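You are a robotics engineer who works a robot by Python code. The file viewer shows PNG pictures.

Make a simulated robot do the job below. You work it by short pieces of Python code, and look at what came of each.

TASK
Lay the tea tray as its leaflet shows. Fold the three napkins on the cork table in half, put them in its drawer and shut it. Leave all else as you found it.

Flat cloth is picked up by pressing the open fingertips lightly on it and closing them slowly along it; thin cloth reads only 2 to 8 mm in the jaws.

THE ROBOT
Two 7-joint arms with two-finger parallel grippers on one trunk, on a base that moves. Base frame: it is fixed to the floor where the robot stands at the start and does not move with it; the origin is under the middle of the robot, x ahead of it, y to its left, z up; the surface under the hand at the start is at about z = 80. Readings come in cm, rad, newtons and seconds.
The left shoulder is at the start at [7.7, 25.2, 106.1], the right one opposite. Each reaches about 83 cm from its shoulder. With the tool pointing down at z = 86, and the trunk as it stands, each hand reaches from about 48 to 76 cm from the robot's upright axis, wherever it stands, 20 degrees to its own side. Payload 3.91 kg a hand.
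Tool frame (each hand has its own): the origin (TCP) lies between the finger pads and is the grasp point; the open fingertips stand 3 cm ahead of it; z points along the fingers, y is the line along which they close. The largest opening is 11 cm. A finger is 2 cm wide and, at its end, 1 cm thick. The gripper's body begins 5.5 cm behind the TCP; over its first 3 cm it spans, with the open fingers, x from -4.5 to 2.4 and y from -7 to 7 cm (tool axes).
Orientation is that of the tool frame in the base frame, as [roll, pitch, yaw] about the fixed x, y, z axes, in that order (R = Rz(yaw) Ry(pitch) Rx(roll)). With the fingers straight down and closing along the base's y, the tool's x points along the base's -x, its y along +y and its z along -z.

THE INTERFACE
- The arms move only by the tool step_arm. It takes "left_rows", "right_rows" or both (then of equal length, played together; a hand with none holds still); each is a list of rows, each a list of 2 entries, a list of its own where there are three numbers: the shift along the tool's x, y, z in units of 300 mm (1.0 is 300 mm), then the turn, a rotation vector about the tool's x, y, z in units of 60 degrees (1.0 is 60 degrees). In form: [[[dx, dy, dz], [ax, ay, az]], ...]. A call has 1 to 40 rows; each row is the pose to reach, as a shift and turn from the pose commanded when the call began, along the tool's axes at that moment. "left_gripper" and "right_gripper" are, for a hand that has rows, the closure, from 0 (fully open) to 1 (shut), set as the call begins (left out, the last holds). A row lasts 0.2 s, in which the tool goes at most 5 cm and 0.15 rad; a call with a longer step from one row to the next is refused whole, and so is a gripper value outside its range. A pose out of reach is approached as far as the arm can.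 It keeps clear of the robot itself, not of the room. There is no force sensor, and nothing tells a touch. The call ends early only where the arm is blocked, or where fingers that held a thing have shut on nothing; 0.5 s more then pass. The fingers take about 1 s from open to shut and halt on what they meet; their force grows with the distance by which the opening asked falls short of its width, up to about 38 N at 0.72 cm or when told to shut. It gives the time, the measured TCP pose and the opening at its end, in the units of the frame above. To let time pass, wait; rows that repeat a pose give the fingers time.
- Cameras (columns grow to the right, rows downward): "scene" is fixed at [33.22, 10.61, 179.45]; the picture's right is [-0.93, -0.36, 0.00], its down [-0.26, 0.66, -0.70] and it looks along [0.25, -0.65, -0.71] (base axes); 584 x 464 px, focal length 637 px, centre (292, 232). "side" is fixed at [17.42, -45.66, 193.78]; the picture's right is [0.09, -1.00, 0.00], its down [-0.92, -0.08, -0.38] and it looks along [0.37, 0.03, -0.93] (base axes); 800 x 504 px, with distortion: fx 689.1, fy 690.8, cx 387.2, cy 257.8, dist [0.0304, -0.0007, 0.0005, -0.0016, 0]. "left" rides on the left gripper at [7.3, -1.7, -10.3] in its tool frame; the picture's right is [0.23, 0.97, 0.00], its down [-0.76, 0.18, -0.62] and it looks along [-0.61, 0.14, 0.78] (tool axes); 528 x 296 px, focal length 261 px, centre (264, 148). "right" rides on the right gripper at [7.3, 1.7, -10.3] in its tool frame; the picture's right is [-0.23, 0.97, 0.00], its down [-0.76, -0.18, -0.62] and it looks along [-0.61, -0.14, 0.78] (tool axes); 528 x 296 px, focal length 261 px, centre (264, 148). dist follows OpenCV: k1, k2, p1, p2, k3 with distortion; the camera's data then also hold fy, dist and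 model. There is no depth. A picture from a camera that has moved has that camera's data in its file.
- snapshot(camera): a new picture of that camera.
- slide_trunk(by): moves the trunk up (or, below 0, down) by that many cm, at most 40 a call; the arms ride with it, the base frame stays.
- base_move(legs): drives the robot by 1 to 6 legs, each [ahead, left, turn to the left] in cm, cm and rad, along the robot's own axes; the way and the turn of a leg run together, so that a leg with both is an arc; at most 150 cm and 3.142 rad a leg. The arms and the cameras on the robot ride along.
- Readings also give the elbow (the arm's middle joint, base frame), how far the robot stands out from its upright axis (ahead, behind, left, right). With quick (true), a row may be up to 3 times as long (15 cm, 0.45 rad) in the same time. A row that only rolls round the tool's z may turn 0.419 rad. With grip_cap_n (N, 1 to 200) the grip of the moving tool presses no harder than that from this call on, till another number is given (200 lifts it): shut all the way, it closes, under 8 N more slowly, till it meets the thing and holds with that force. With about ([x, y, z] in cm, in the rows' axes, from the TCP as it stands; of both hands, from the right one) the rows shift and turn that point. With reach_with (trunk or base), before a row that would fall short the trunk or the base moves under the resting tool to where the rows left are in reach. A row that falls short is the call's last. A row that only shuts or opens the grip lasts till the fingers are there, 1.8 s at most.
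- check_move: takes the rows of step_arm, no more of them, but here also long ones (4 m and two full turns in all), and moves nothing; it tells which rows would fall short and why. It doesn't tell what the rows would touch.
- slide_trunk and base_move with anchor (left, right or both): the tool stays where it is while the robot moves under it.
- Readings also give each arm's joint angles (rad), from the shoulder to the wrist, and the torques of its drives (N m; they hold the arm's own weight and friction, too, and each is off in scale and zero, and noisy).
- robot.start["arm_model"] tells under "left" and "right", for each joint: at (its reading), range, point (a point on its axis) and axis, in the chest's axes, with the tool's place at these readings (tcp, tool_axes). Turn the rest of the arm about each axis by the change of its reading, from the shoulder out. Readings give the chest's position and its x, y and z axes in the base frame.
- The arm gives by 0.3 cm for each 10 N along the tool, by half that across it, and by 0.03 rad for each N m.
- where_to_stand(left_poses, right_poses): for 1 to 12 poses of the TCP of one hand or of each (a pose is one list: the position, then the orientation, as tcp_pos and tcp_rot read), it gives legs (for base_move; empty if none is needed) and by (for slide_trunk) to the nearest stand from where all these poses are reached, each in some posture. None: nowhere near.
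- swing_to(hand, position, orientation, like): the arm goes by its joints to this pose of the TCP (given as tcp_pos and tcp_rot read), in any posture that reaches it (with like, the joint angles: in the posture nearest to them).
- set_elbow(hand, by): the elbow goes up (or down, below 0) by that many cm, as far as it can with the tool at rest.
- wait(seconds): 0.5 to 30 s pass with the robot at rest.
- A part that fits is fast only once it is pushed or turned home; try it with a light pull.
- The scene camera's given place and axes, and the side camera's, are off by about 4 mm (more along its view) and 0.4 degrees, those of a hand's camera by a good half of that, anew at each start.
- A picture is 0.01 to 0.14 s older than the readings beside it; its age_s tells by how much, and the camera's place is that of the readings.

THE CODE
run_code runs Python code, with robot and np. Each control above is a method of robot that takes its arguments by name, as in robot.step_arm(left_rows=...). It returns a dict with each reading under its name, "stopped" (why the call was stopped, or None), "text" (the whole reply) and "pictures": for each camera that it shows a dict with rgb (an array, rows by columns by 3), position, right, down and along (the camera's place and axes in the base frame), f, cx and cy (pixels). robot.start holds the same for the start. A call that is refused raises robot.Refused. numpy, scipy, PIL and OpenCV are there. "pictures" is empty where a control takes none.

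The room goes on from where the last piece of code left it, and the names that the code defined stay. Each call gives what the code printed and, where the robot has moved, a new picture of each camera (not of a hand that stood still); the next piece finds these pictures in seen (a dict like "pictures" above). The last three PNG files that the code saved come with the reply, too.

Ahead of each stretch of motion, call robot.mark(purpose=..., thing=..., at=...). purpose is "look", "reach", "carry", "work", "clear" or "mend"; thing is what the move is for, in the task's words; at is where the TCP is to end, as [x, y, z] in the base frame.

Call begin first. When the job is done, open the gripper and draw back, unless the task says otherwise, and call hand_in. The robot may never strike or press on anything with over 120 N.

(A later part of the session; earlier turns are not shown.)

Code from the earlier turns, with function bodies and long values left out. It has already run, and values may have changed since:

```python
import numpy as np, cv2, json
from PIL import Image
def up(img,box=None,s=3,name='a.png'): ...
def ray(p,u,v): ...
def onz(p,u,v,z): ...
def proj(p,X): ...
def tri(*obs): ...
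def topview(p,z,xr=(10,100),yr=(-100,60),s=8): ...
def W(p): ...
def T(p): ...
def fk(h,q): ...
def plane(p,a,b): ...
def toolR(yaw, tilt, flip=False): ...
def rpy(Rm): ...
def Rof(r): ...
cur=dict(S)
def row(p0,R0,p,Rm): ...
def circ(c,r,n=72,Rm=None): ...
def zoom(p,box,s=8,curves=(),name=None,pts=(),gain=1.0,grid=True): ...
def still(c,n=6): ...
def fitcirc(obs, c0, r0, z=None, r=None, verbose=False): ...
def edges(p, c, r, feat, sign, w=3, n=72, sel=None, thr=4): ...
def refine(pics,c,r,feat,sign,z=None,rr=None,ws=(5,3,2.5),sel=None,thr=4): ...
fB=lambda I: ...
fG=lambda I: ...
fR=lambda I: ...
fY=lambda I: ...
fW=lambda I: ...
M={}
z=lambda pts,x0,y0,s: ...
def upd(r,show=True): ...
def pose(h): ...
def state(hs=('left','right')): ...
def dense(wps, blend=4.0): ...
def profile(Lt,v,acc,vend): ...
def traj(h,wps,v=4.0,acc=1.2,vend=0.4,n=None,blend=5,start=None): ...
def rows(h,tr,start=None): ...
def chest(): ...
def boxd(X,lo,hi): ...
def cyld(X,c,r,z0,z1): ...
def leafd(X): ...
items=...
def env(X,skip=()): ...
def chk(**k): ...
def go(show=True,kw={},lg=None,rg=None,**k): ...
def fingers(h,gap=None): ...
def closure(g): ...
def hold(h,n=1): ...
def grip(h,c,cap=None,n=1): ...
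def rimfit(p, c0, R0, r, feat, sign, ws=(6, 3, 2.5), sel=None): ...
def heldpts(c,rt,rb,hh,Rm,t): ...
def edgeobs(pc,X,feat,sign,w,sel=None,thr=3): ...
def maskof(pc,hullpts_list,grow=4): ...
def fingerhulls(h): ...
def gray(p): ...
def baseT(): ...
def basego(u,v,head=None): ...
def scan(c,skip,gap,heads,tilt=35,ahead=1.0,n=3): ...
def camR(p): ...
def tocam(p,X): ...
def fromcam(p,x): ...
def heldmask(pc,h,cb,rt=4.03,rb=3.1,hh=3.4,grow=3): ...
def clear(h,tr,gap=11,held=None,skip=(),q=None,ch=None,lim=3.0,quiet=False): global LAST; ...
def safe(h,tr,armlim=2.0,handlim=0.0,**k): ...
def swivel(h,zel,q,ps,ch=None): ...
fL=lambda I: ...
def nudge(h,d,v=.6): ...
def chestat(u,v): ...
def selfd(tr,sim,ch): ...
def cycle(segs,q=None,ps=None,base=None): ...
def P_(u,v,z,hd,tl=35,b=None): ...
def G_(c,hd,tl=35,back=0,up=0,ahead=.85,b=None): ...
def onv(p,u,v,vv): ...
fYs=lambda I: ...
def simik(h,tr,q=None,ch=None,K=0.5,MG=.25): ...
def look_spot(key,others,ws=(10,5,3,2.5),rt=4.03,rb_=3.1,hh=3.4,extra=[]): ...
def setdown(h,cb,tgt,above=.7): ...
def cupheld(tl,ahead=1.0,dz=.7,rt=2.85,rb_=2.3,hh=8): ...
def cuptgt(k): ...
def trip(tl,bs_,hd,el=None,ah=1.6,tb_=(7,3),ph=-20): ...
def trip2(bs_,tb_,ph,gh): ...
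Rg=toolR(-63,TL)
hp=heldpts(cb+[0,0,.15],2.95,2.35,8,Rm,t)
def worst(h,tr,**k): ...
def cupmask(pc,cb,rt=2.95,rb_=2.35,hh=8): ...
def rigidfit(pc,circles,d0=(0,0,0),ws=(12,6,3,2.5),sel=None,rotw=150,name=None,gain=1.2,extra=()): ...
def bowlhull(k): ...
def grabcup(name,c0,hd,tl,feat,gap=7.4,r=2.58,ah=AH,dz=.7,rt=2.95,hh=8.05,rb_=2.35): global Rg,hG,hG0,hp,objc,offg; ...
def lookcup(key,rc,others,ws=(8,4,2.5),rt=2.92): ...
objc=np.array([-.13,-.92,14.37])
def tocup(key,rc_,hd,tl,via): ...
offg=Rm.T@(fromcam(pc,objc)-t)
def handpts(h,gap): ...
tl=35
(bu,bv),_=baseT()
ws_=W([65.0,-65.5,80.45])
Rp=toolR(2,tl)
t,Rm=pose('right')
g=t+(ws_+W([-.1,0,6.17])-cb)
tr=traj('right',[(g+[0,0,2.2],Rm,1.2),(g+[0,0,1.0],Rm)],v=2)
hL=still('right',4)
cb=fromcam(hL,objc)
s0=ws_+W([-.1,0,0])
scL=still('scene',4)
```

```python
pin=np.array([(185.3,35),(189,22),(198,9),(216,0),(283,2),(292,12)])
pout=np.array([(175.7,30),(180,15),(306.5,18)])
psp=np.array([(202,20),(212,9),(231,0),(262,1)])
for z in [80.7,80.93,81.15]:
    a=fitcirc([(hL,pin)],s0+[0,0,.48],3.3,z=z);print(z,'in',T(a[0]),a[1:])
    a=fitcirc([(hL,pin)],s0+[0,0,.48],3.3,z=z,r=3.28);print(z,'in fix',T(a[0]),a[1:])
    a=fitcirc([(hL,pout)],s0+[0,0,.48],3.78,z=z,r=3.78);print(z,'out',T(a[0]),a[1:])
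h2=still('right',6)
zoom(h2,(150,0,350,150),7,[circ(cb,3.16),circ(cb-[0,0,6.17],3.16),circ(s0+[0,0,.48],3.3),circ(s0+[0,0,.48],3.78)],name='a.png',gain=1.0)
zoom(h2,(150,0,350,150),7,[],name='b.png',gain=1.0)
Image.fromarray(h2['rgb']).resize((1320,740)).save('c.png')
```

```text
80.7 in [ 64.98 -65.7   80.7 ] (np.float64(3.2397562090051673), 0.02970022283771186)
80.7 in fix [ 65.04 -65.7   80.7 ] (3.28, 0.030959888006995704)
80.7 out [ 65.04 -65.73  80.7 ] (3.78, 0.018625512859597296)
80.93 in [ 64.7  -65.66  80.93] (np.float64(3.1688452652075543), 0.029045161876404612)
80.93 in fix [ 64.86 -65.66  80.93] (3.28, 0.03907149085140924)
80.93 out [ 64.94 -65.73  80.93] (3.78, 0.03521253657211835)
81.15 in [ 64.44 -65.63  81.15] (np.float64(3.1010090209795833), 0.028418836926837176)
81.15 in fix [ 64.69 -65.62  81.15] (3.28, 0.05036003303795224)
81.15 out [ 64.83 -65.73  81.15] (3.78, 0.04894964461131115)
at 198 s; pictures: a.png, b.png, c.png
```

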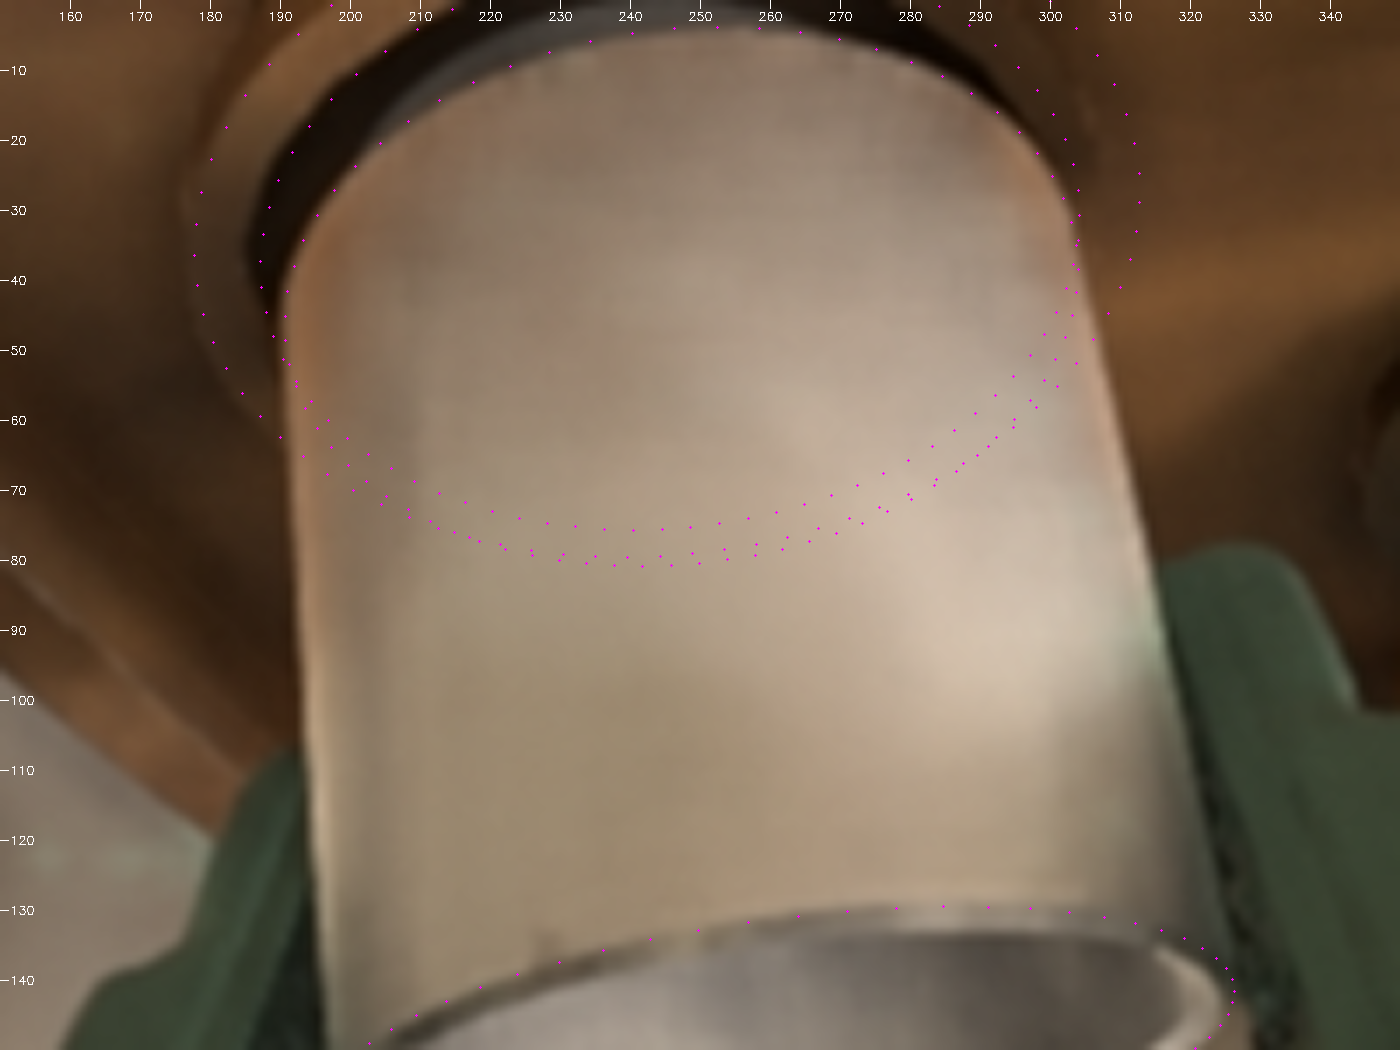

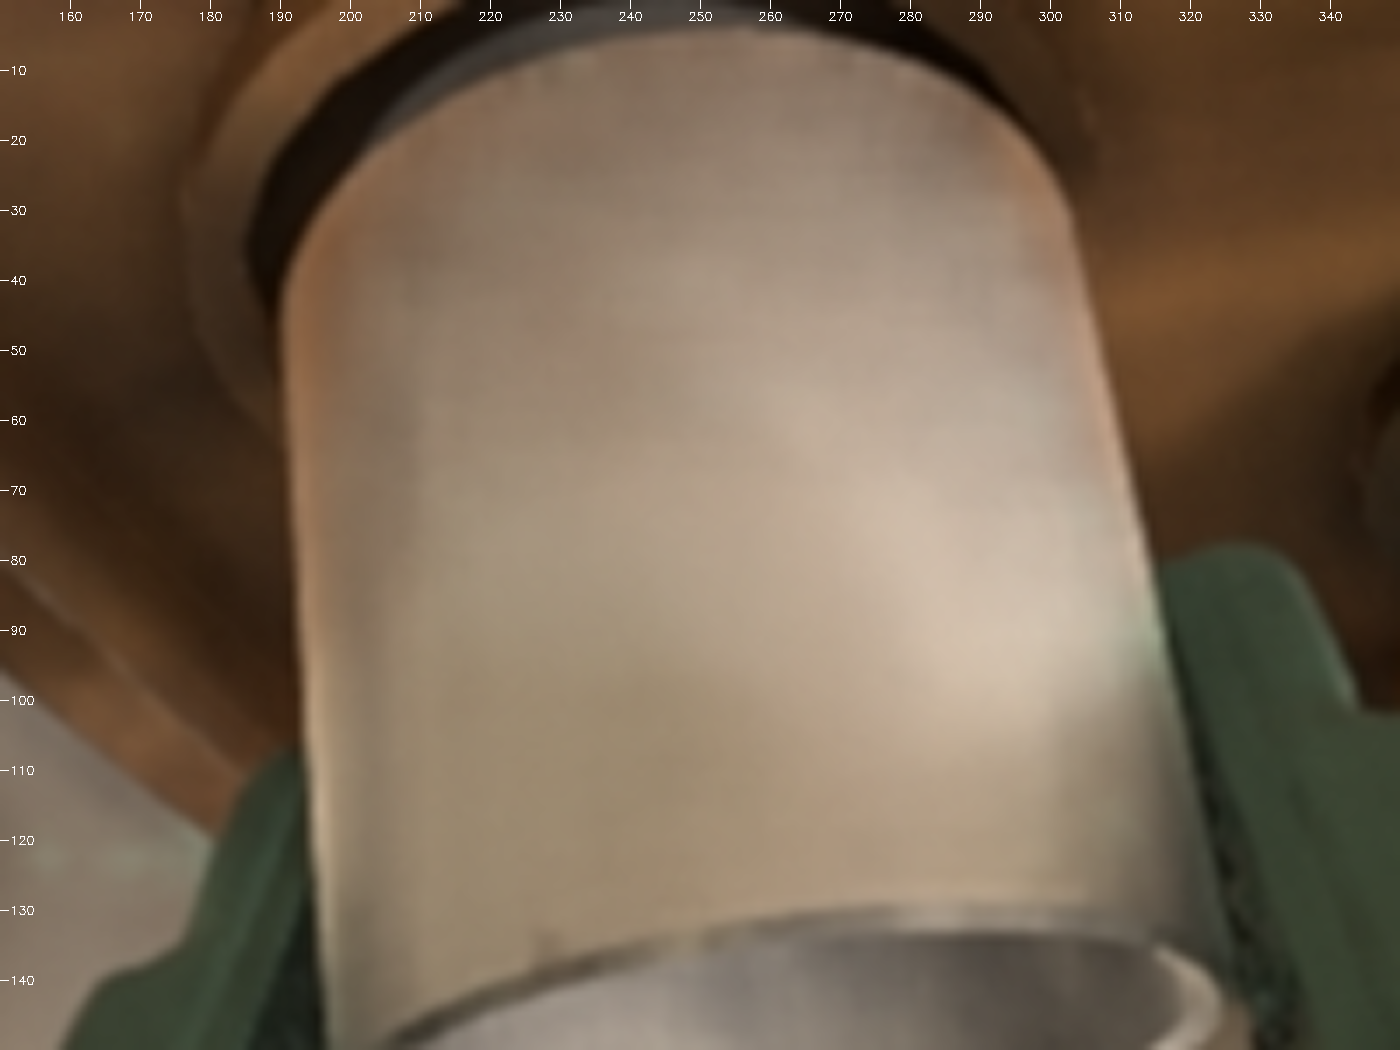

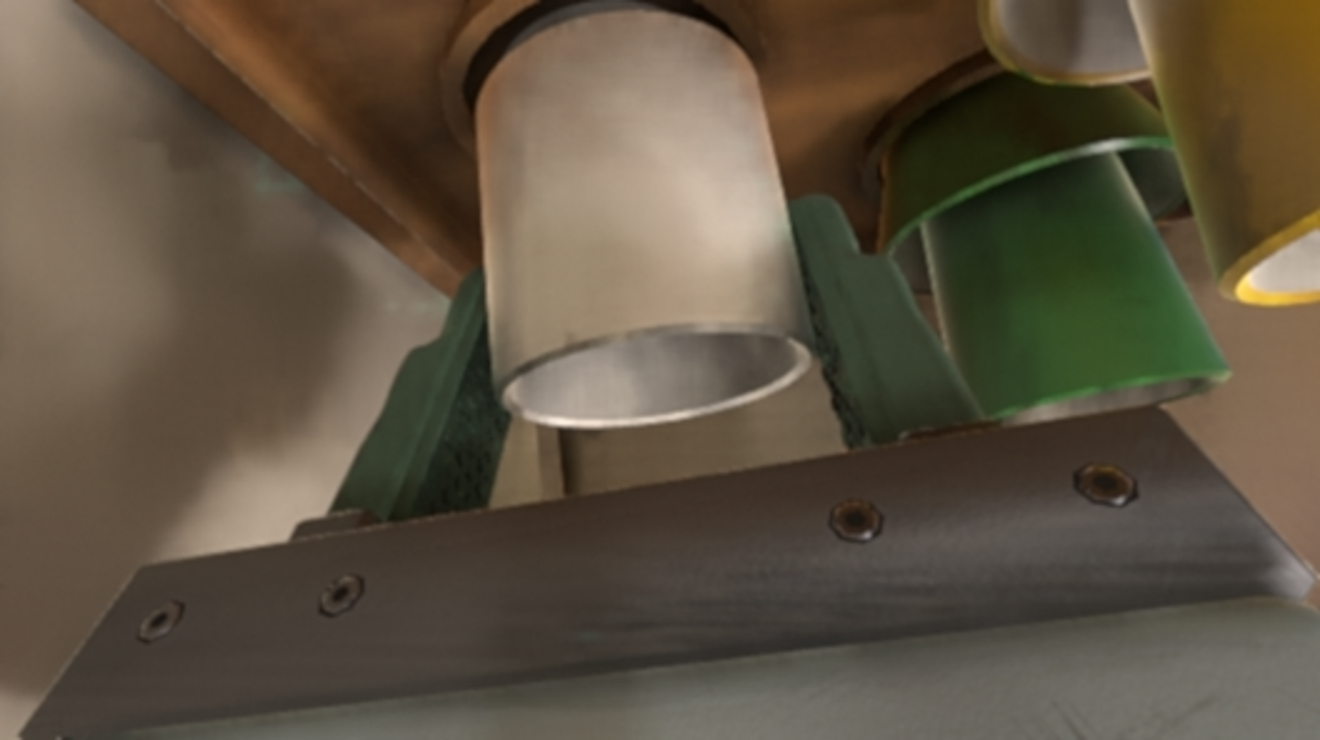

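```python
spotW=W([64.95,-65.69,80.42])
tgt=spotW+[0,0,6.15]
robot.mark(purpose='carry',thing='white pot',at=(pose('right')[0]+tgt-cb).tolist())
setdown('right',cb,tgt,above=.75)
h3=still('right',4);cb3=fromcam(h3,objc);print(T(cb3))
print(cv2.phaseCorrelate(gray(h2)[110:175,195:330],gray(h3)[110:175,195:330]))
zoom(h3,(150,0,350,180),6,[circ(cb3,3.16),circ(cb3-[0,0,6.17],3.16)],name='a.png',gain=1.1)
sc=still('scene',4);u,v=proj(sc,spotW)[0]
zoom(sc,(u-50,v-50,u+50,v+40),9,[circ(spotW+[0,0,.48],3.78)],name='b.png',gain=1.3)
print(cur['right_joint_torques'] if 'right_joint_torques' in cur else [k for k in cur])
```

```text
right joints allow a turn about the tool's z of : [3.142, -2.793]
right miss [-0.   -0.07  0.05] 0.000 rad
[ 64.95 -65.74  86.64]
((0.5118945389839809, 0.0017825268483662171), 0.9603138135784447)
['stopped', 'text', 'time', 'left_tcp_pos', 'left_tcp_rot', 'left_finger_gap', 'left_joint angles', 'left_joint torques', 'left_elbow', 'right_tcp_pos', 'right_tcp_rot', 'right_finger_gap', 'right_joint angles', 'right_joint torques', 'right_elbow', 'trunk travel left (down, up)', 'robot x, y, heading', 'stands out', 'chest position', 'chest axes', 'pictures', 'arm_model', "left joints allow a turn about the tool's z of", "right joints allow a turn about the tool's z of", 'stopped in row 9 (right hand)', 'right hand out of reach, approached as far as the arm can']
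at 199 s; pictures: scene, right, side, a.png, b.png
```

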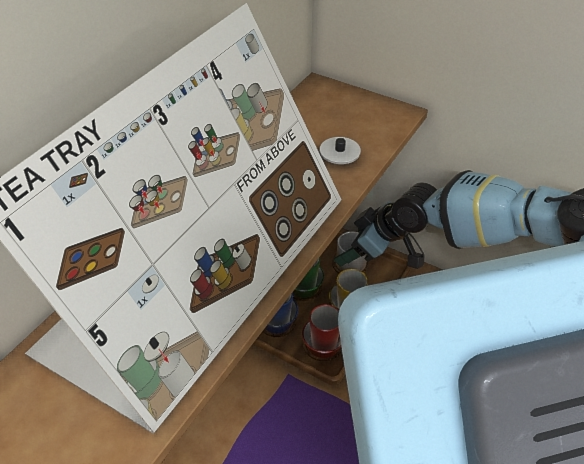

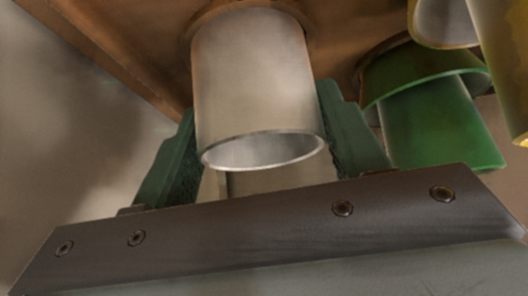

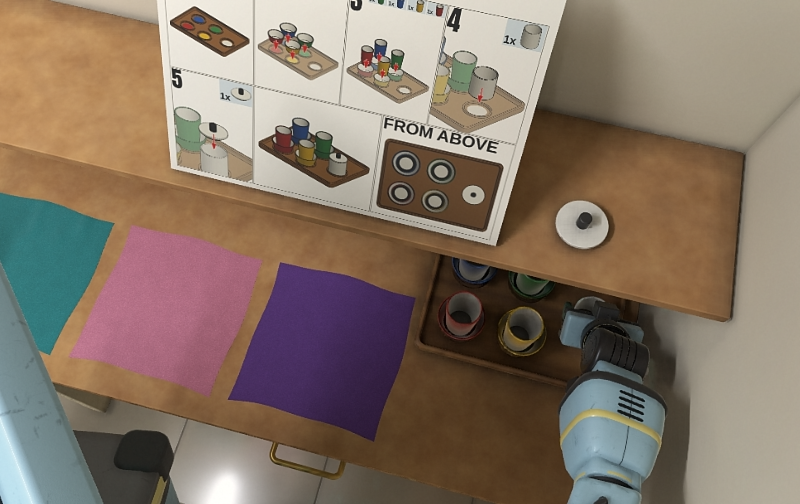

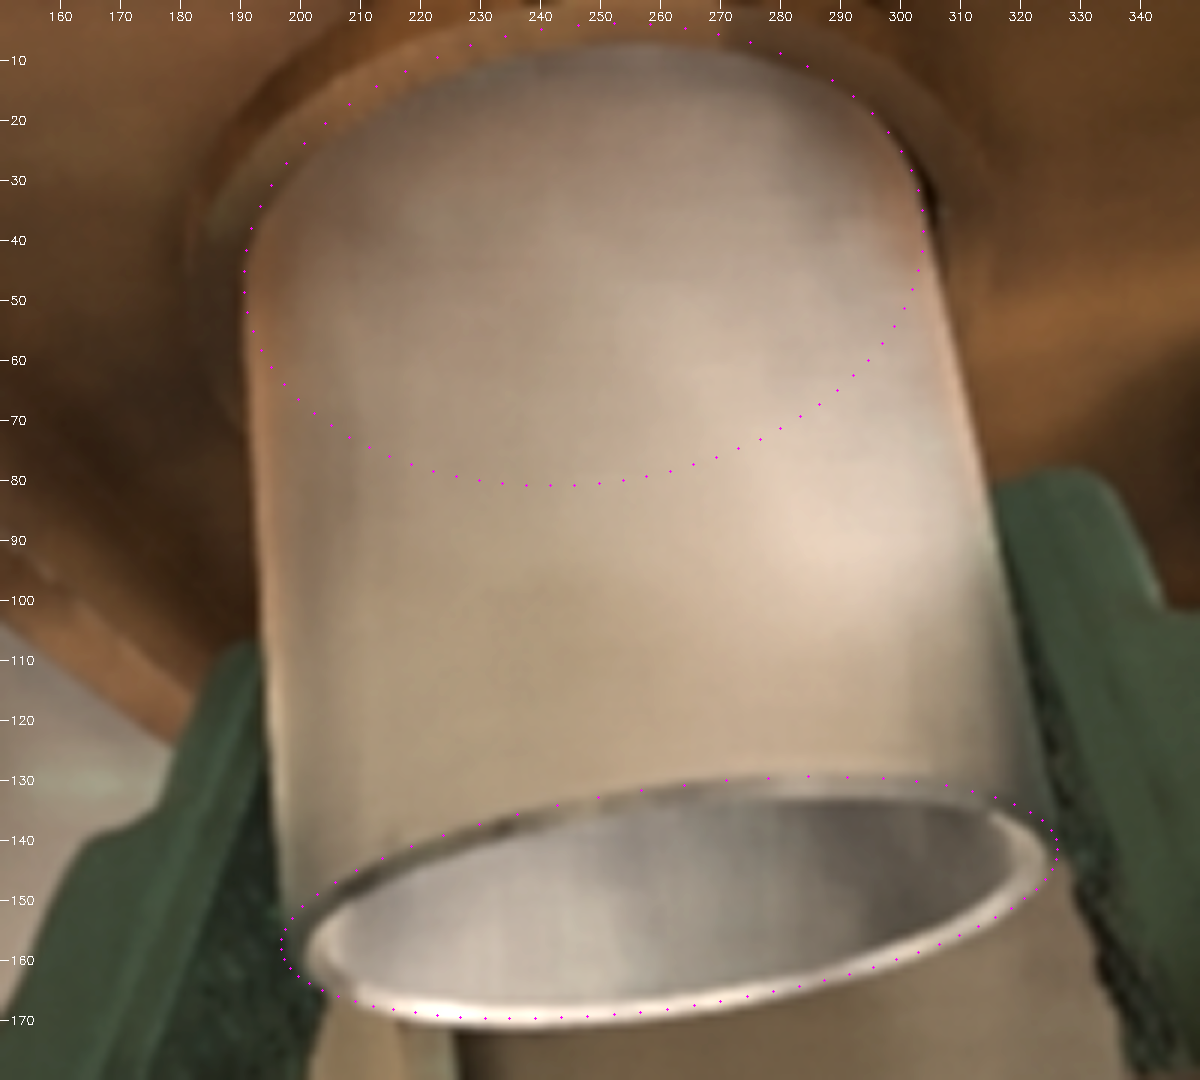

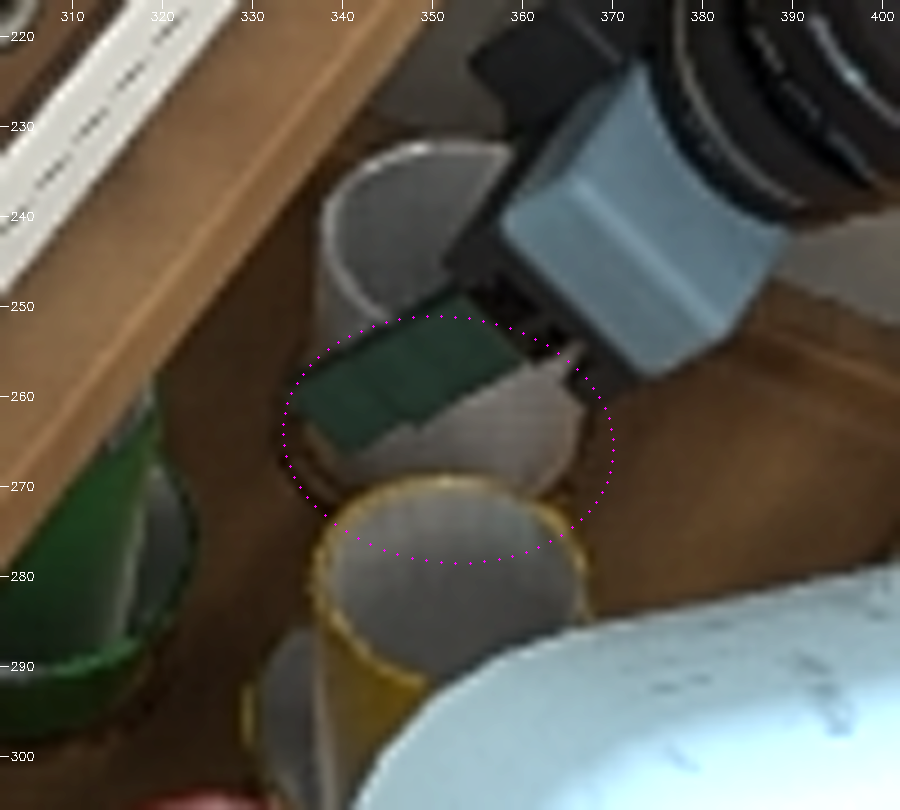

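```python
tq0=np.array(cur['right_joint torques'])
nudge('right',W([0,0.06,0])+[0,0,-.22],v=.4)
h4=still('right',4);cb4=fromcam(h4,objc);print(T(cb4))
print(cv2.phaseCorrelate(gray(h3)[110:175,195:330],gray(h4)[110:175,195:330]))
print(np.round(tq0,2),np.round(cur['right_joint torques'],2))
zoom(h4,(150,0,350,180),6,[circ(cb4,3.16),circ(cb4-[0,0,6.17],3.16)],name='a.png',gain=1.1)
```

```text
right joints allow a turn about the tool's z of : [3.142, -2.793]
right miss [-0.   -0.04  0.17] 0.003 rad
[ 64.95 -65.73  86.59]
((0.5965257800265533, -0.05919048400720328), 0.9805152649742095)
[ 7.75  4.67  8.46 -1.4   0.13  0.6  -0.03] [ 6.06  4.14  6.53 -0.35  0.17  0.27  0.09]
at 200 s; pictures: scene, side, a.png
```

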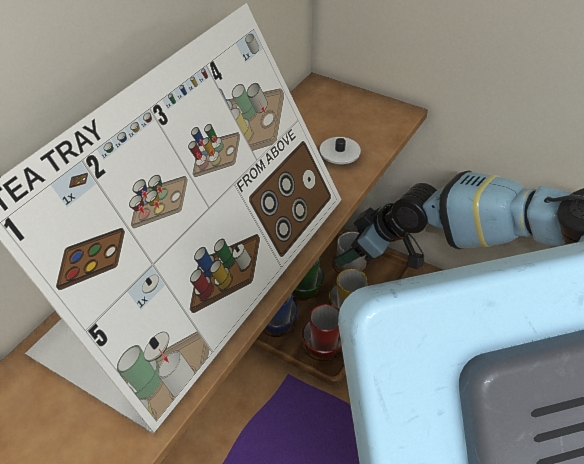

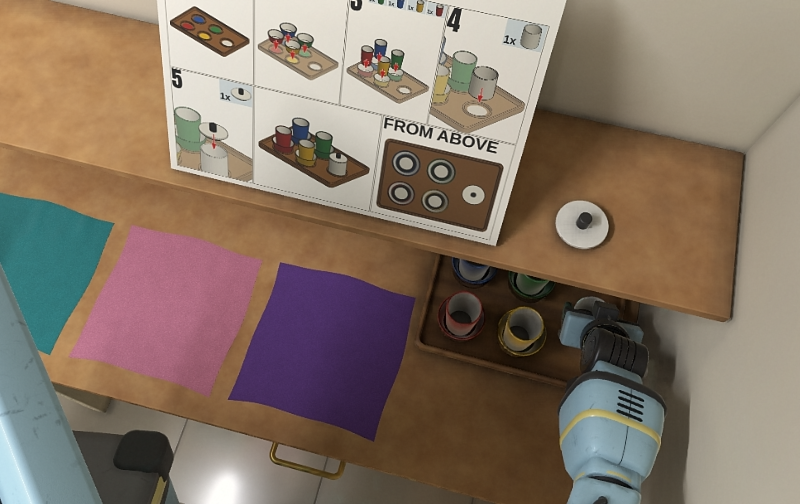

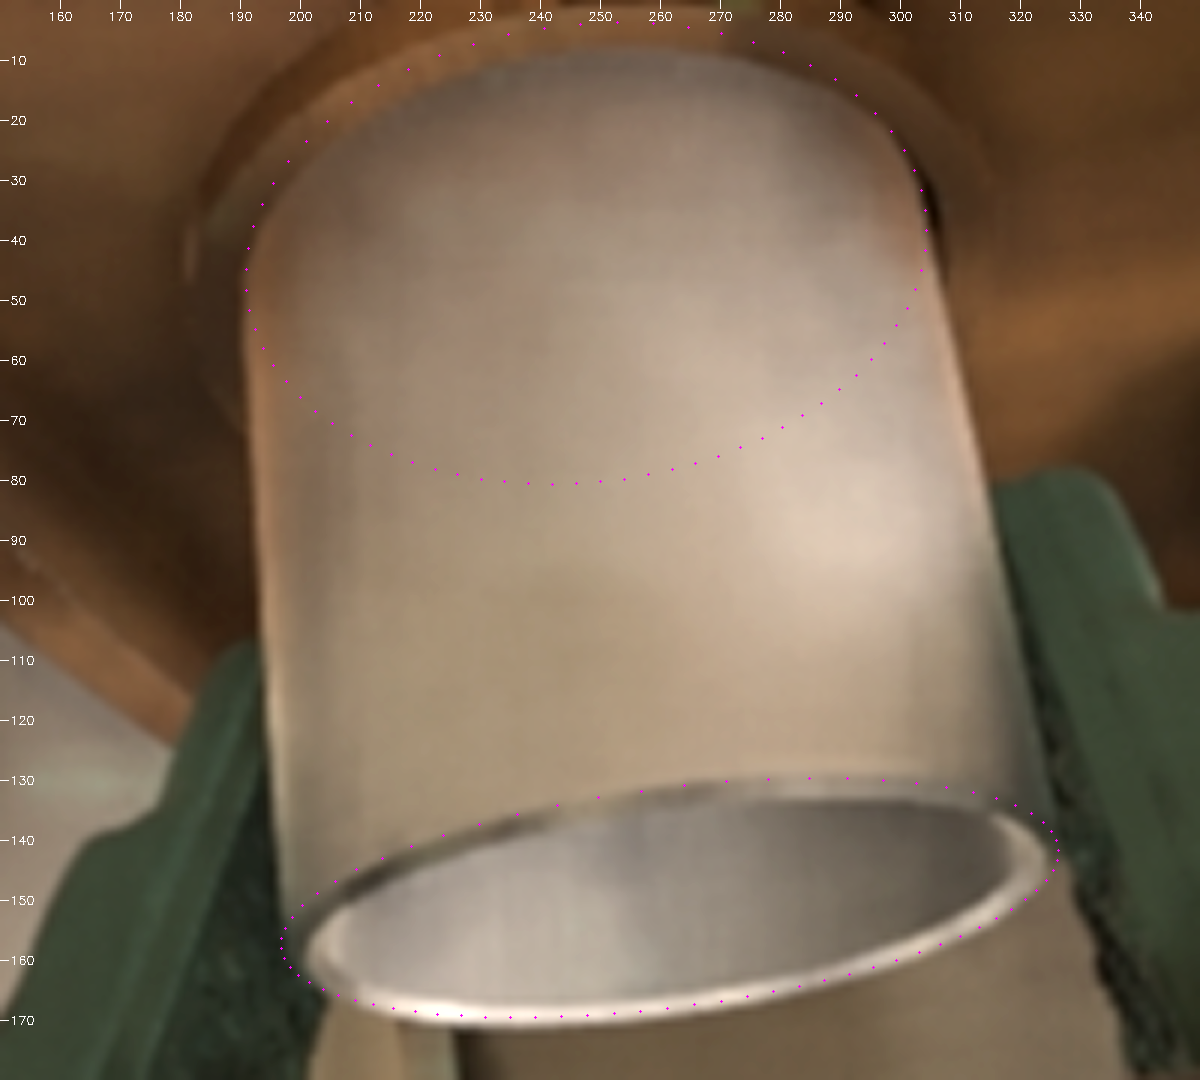

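```python
potc=cb4.copy();items['t pot']=(T(potc)[:2],3.17,80.4,86.65)
t,Rm=pose('right');Rg=toolR(2,35)
lid0=W([64.8,-56.3,116.7])
def lidgrasp(l,Rg=Rg): return l+np.array([0,0,3.25])-W([.95*np.cos(np.radians(2)),.95*np.sin(np.radians(2)),0])+Rg[:,1]*.2
g=lidgrasp(lid0);print(T(g))
wps=[(t-Rm[:,2]*7,Rm,3),P_(50,-61,99,2,35,b=7),P_(46,-57,113,2,35,b=6),P_(50,-56.7,125.5,2,35,b=4),(g-Rg[:,2]*5.5,Rg)]
tr=traj('right',wps,v=4)
clear('right',tr,gap=7.6);print(worst('right',tr,gap=7.6));print(robot.check_move(right_rows=rows('right',tr))['text'])
```

```text
[ 63.84 -56.13 119.95]
right 18 rows; arm 4.2 hand 0.4; {'t green bowl': (2.7, 0, 'finger'), 't yellow bowl': (2.4, 0, 'finger'), 't yellow cup': (2.3, 1, 'finger'), 't pot': (0.4, 0, 'finger')} q_end [ 1.8   1.44 -0.59  1.6   1.4  -1.77  0.2 ] elbT [ 28.45 -60.47 118.05] err 0.0
    0.7 0.215 arm 4.2 [ 1.77  1.43 -0.55  1.6   1.39 -1.78  0.2 ] [ 28.63 -60.41 117.87]
    0.3 0.5 arm 4.2 [ 1.81  1.44 -0.6   1.6   1.4  -1.77  0.2 ] [ 28.43 -60.48 118.08]
    0.15 0.8 arm 4.2 [ 1.77  1.43 -0.56  1.6   1.39 -1.78  0.2 ] [ 28.6  -60.42 117.9 ]
4.204095828032325
every row is in reach
at 200 s; pictures: scene, side
```

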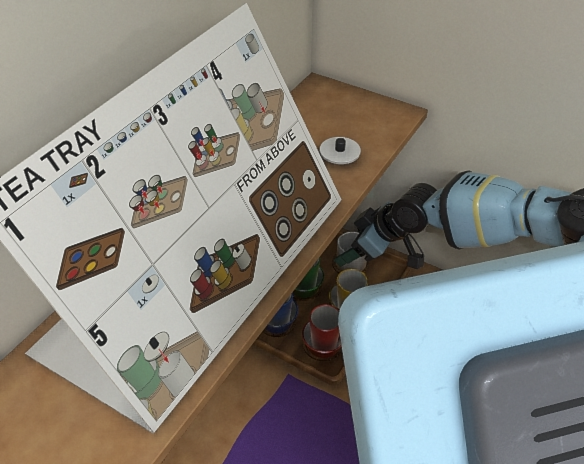

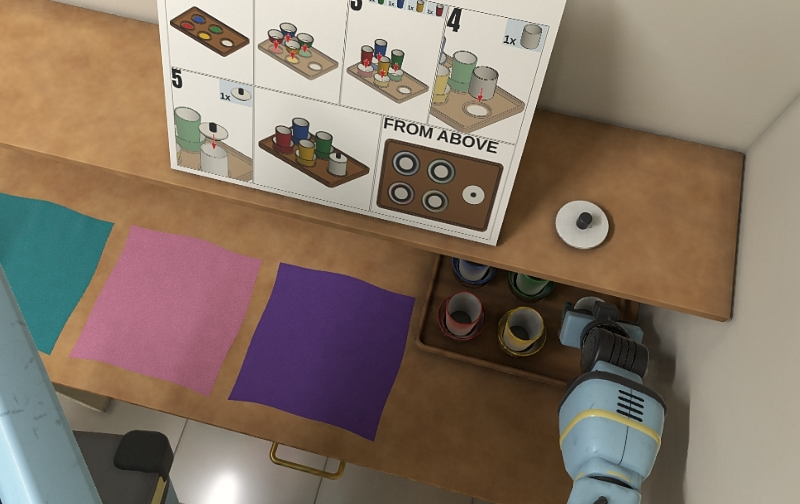

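```python
robot.mark(purpose='clear',thing='white pot',at=(t-Rm[:,2]*7).tolist())
grip('right',closure(7.6))
h5=still('right',3);print('px shift on opening',cv2.phaseCorrelate(gray(h4)[120:175,205:315],gray(h5)[120:175,205:315]))
tr=traj('right',wps,v=4);safe('right',tr,gap=7.6,handlim=.2)
robot.mark(purpose='reach',thing='lid',at=g.tolist())
go(right=tr)
hF=still('right',4)
j=refine([hF],lid0,3.24,fW,-1,z=116.7,ws=(10,5,3));print(T(j[0]),j[1:])
zoom(hF,(170,40,360,200),6,[circ(j[0],j[1]),circ(j[0]+[0,0,1.75],.78)],name='a.png')
zoom(h5,(150,0,350,180),5,[circ(cb4,3.16)],name='b.png',gain=1.1)
```

```text
gap 7.56 None
px shift on opening ((0.31747746586598424, 0.7778690686752334), 0.43309998366567826)
right 18 rows; arm 4.2 hand 0.4; {'t green bowl': (2.6, 0, 'finger'), 't yellow bowl': (2.3, 0, 'finger'), 't yellow cup': (2.3, 0, 'body'), 't pot': (0.4, 0, 'finger')} q_end [ 1.8   1.44 -0.59  1.6   1.4  -1.77  0.2 ] elbT [ 28.48 -60.48 118.03] err 0.0
   right joints allow a turn about the tool's z of : [2.793, -3.142]
right miss [-0.04 -0.08  0.1 ] 0.004 rad
right T [ 60.65 -56.32 124.56] tilt 35.2 yaw(y-axis) 1.9 gap 7.56 q [ 1.85  1.45 -0.64  1.6   1.41 -1.76  0.2 ] elbowT [ 28.26 -60.59 118.3 ]
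baseT [ 6.66 -5.52] headT 9.5 chestT [ 10.58  -4.75 117.5 ] bow 23.7 [-42.8, 8.6] [47.0, 28.0, 65.0, 65.0] t 204.1
[ 64.96 -56.17 116.7 ] (np.float64(3.3284154376974655), 0.0685555591875518, [66])
at 204 s; pictures: scene, right, side, a.png, b.png
```

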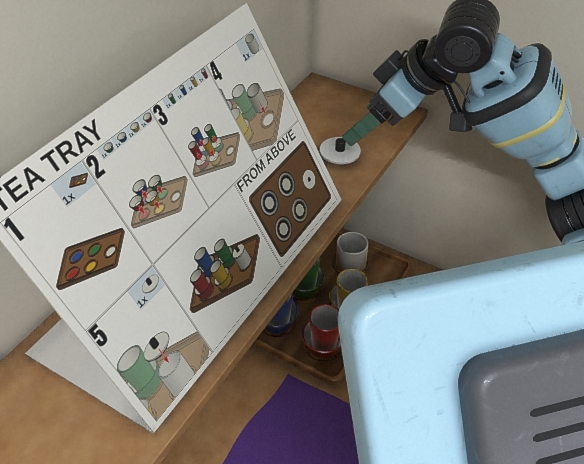

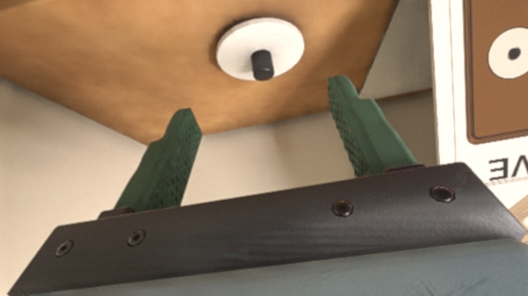

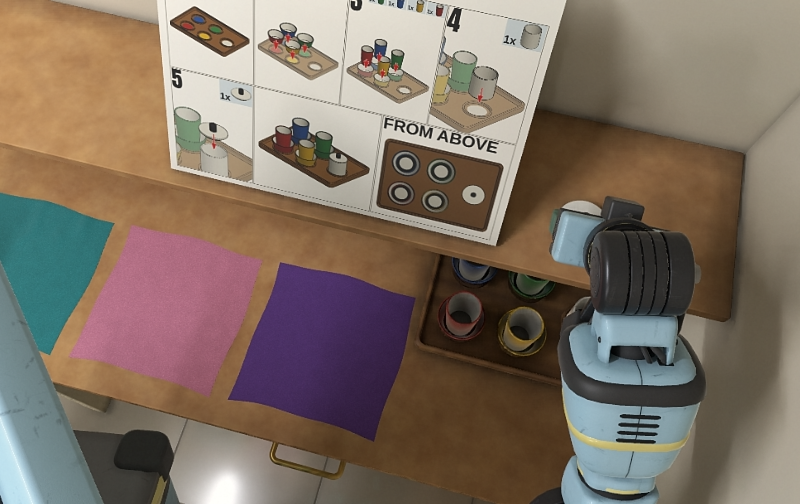

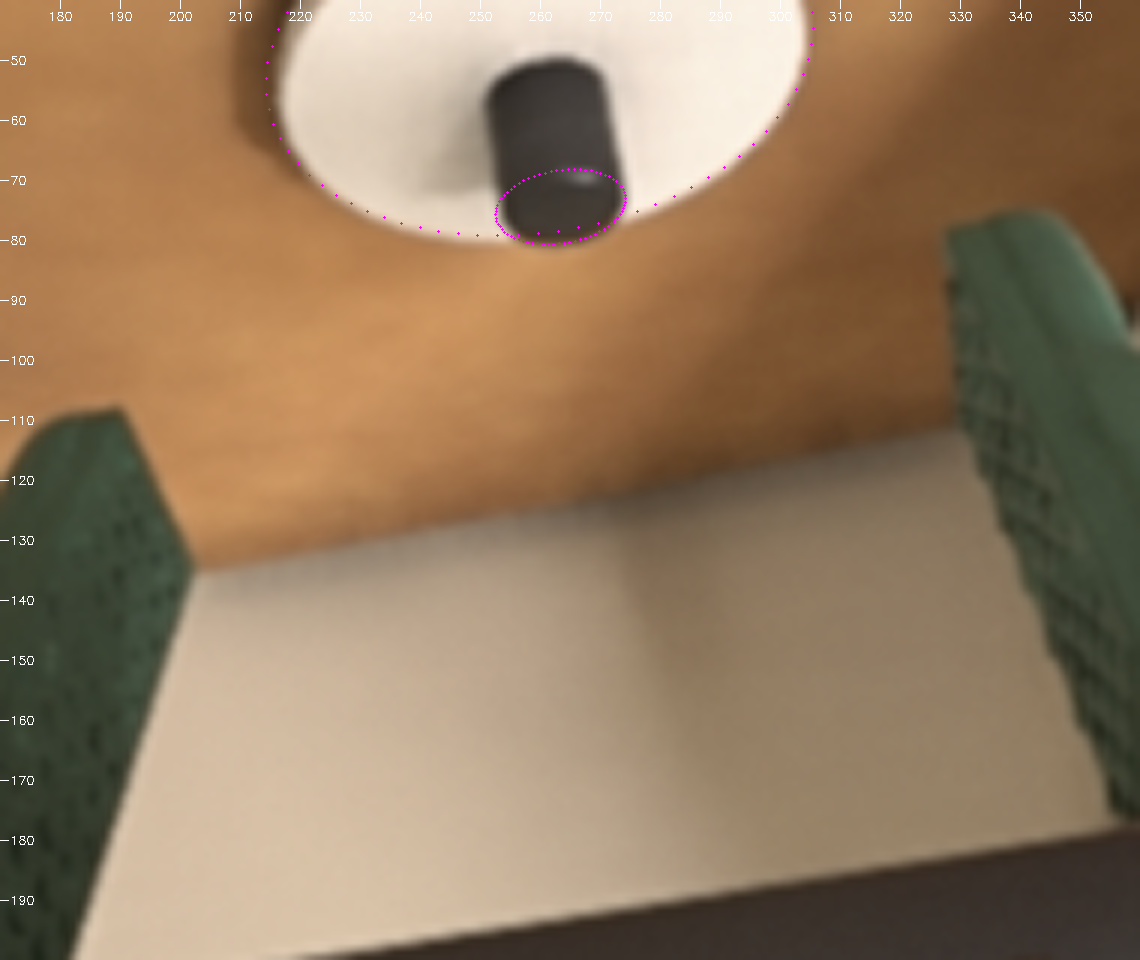

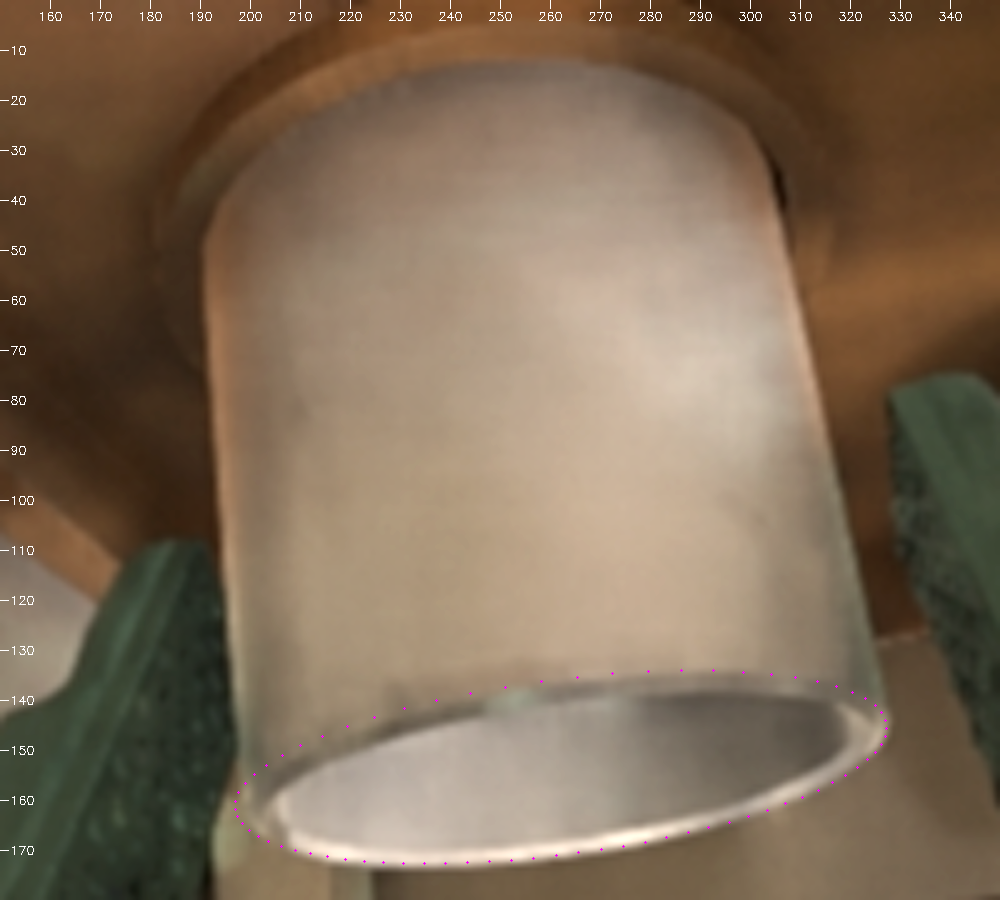

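```python
zoom(hF,(205,5,315,95),11,[circ(j[0],3.24),circ(j[0]-[0,0,.35],3.24)],name='a.png')
# far half of top edge only
far=lambda X,uv: uv[1]>38 and not(250<uv[0]<277 and uv[1]>60)
for z in [116.4,116.7,117.0]:
    k=refine([hF],j[0],3.24,fW,-1,z=z,ws=(5,3,2),sel=far);print(T(k[0]),k[1:])
k=refine([hF],j[0],3.24,fW,-1,rr=3.24,ws=(5,3,2),sel=far);print(T(k[0]),k[1:])
sc=still('scene',4);u,v=proj(sc,j[0])[0]
zoom(sc,(u-35,v-45,u+55,v+25),10,[circ(M['lid'][0],3.24)],pts=fingers('right'),name='b.png',gain=1.1)
```

```text
[ 65.61 -56.21 116.4 ] (np.float64(3.3109063037815276), 0.015920198661071958, [41])
[ 65.2  -56.18 116.7 ] (np.float64(3.2309810737422238), 0.015532279233206311, [41])
[ 64.79 -56.15 117.  ] (np.float64(3.150903615411314), 0.015215315020495217, [41])
[ 65.25 -56.19 116.67] (3.24, 0.015369568380701517, [41])
at 204 s; pictures: a.png, b.png
```

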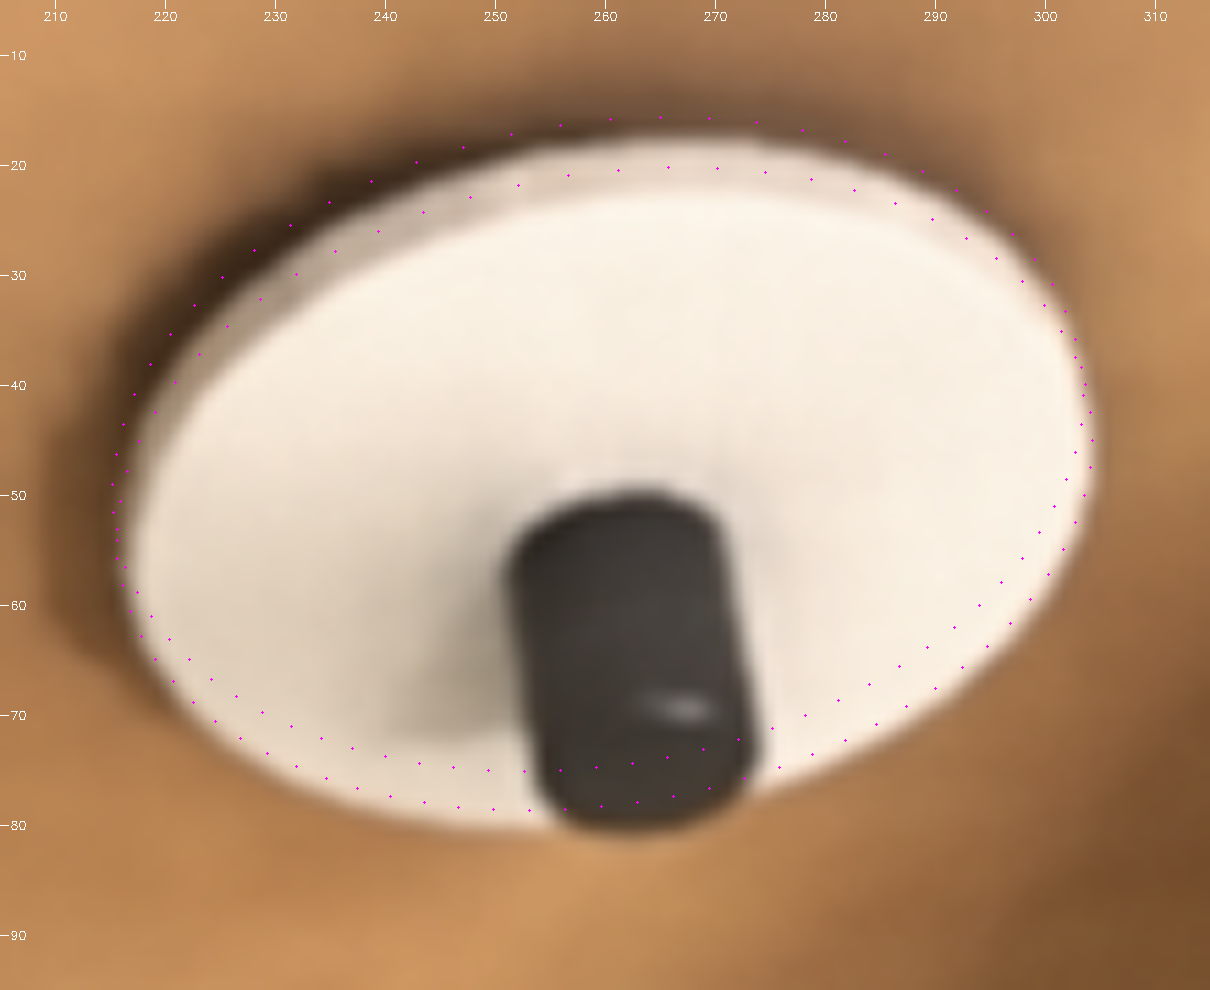

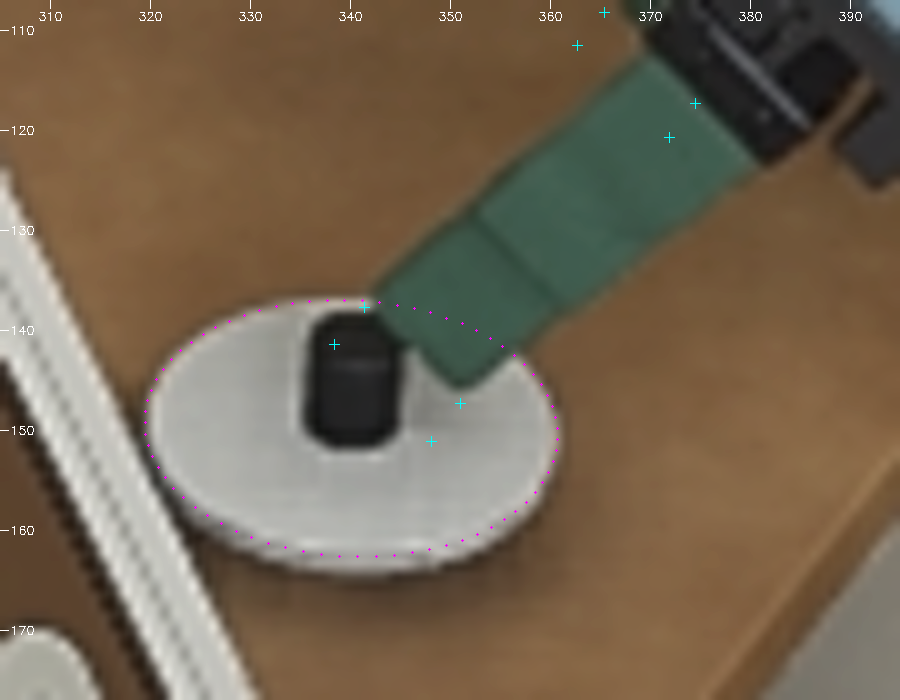

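```python
lid0=W([65.02,-56.17,116.83]);g=lidgrasp(lid0)
items['lid']=([65,-56.2],3.25,116,116.95);items['knob']=([65,-56.2],.8,116,118.7)
tr=traj('right',[(g-Rg[:,2]*2.5,Rg),(g,Rg)],v=1.5);safe('right',tr,gap=4.0,handlim=.05)
go(right=tr,rg=closure(4.0),kw={'grip_cap_n':20},show=False)
hG0=still('right',4);sel=maskof(hG0,fingerhulls('right'),2)
zoom(hG0,(180,20,350,150),7,[circ(lid0,3.2),circ(lid0+[0,0,1.75],.78)],name='a.png')
sc=still('scene',4);u,v=proj(sc,lid0)[0]
zoom(sc,(u-35,v-45,u+55,v+25),10,[circ(M['lid'][0],3.24)],name='b.png',gain=1.1)
```

```text
right 5 rows; arm 7.7 hand 0.2; {'shelf': (1.0, 4, 'finger'), 'lid': (0.2, 4, 'finger'), 'knob': (1.0, 4, 'finger')} q_end [ 1.82  1.45 -0.78  1.58  1.41 -1.6   0.2 ] elbT [ 28.34 -60.55 117.79] err 0.0
   right joints allow a turn about the tool's z of : [2.793, -3.142]
right miss [-0.05  0.05 -0.09] 0.001 rad
at 206 s; pictures: scene, right, side, a.png, b.png
```

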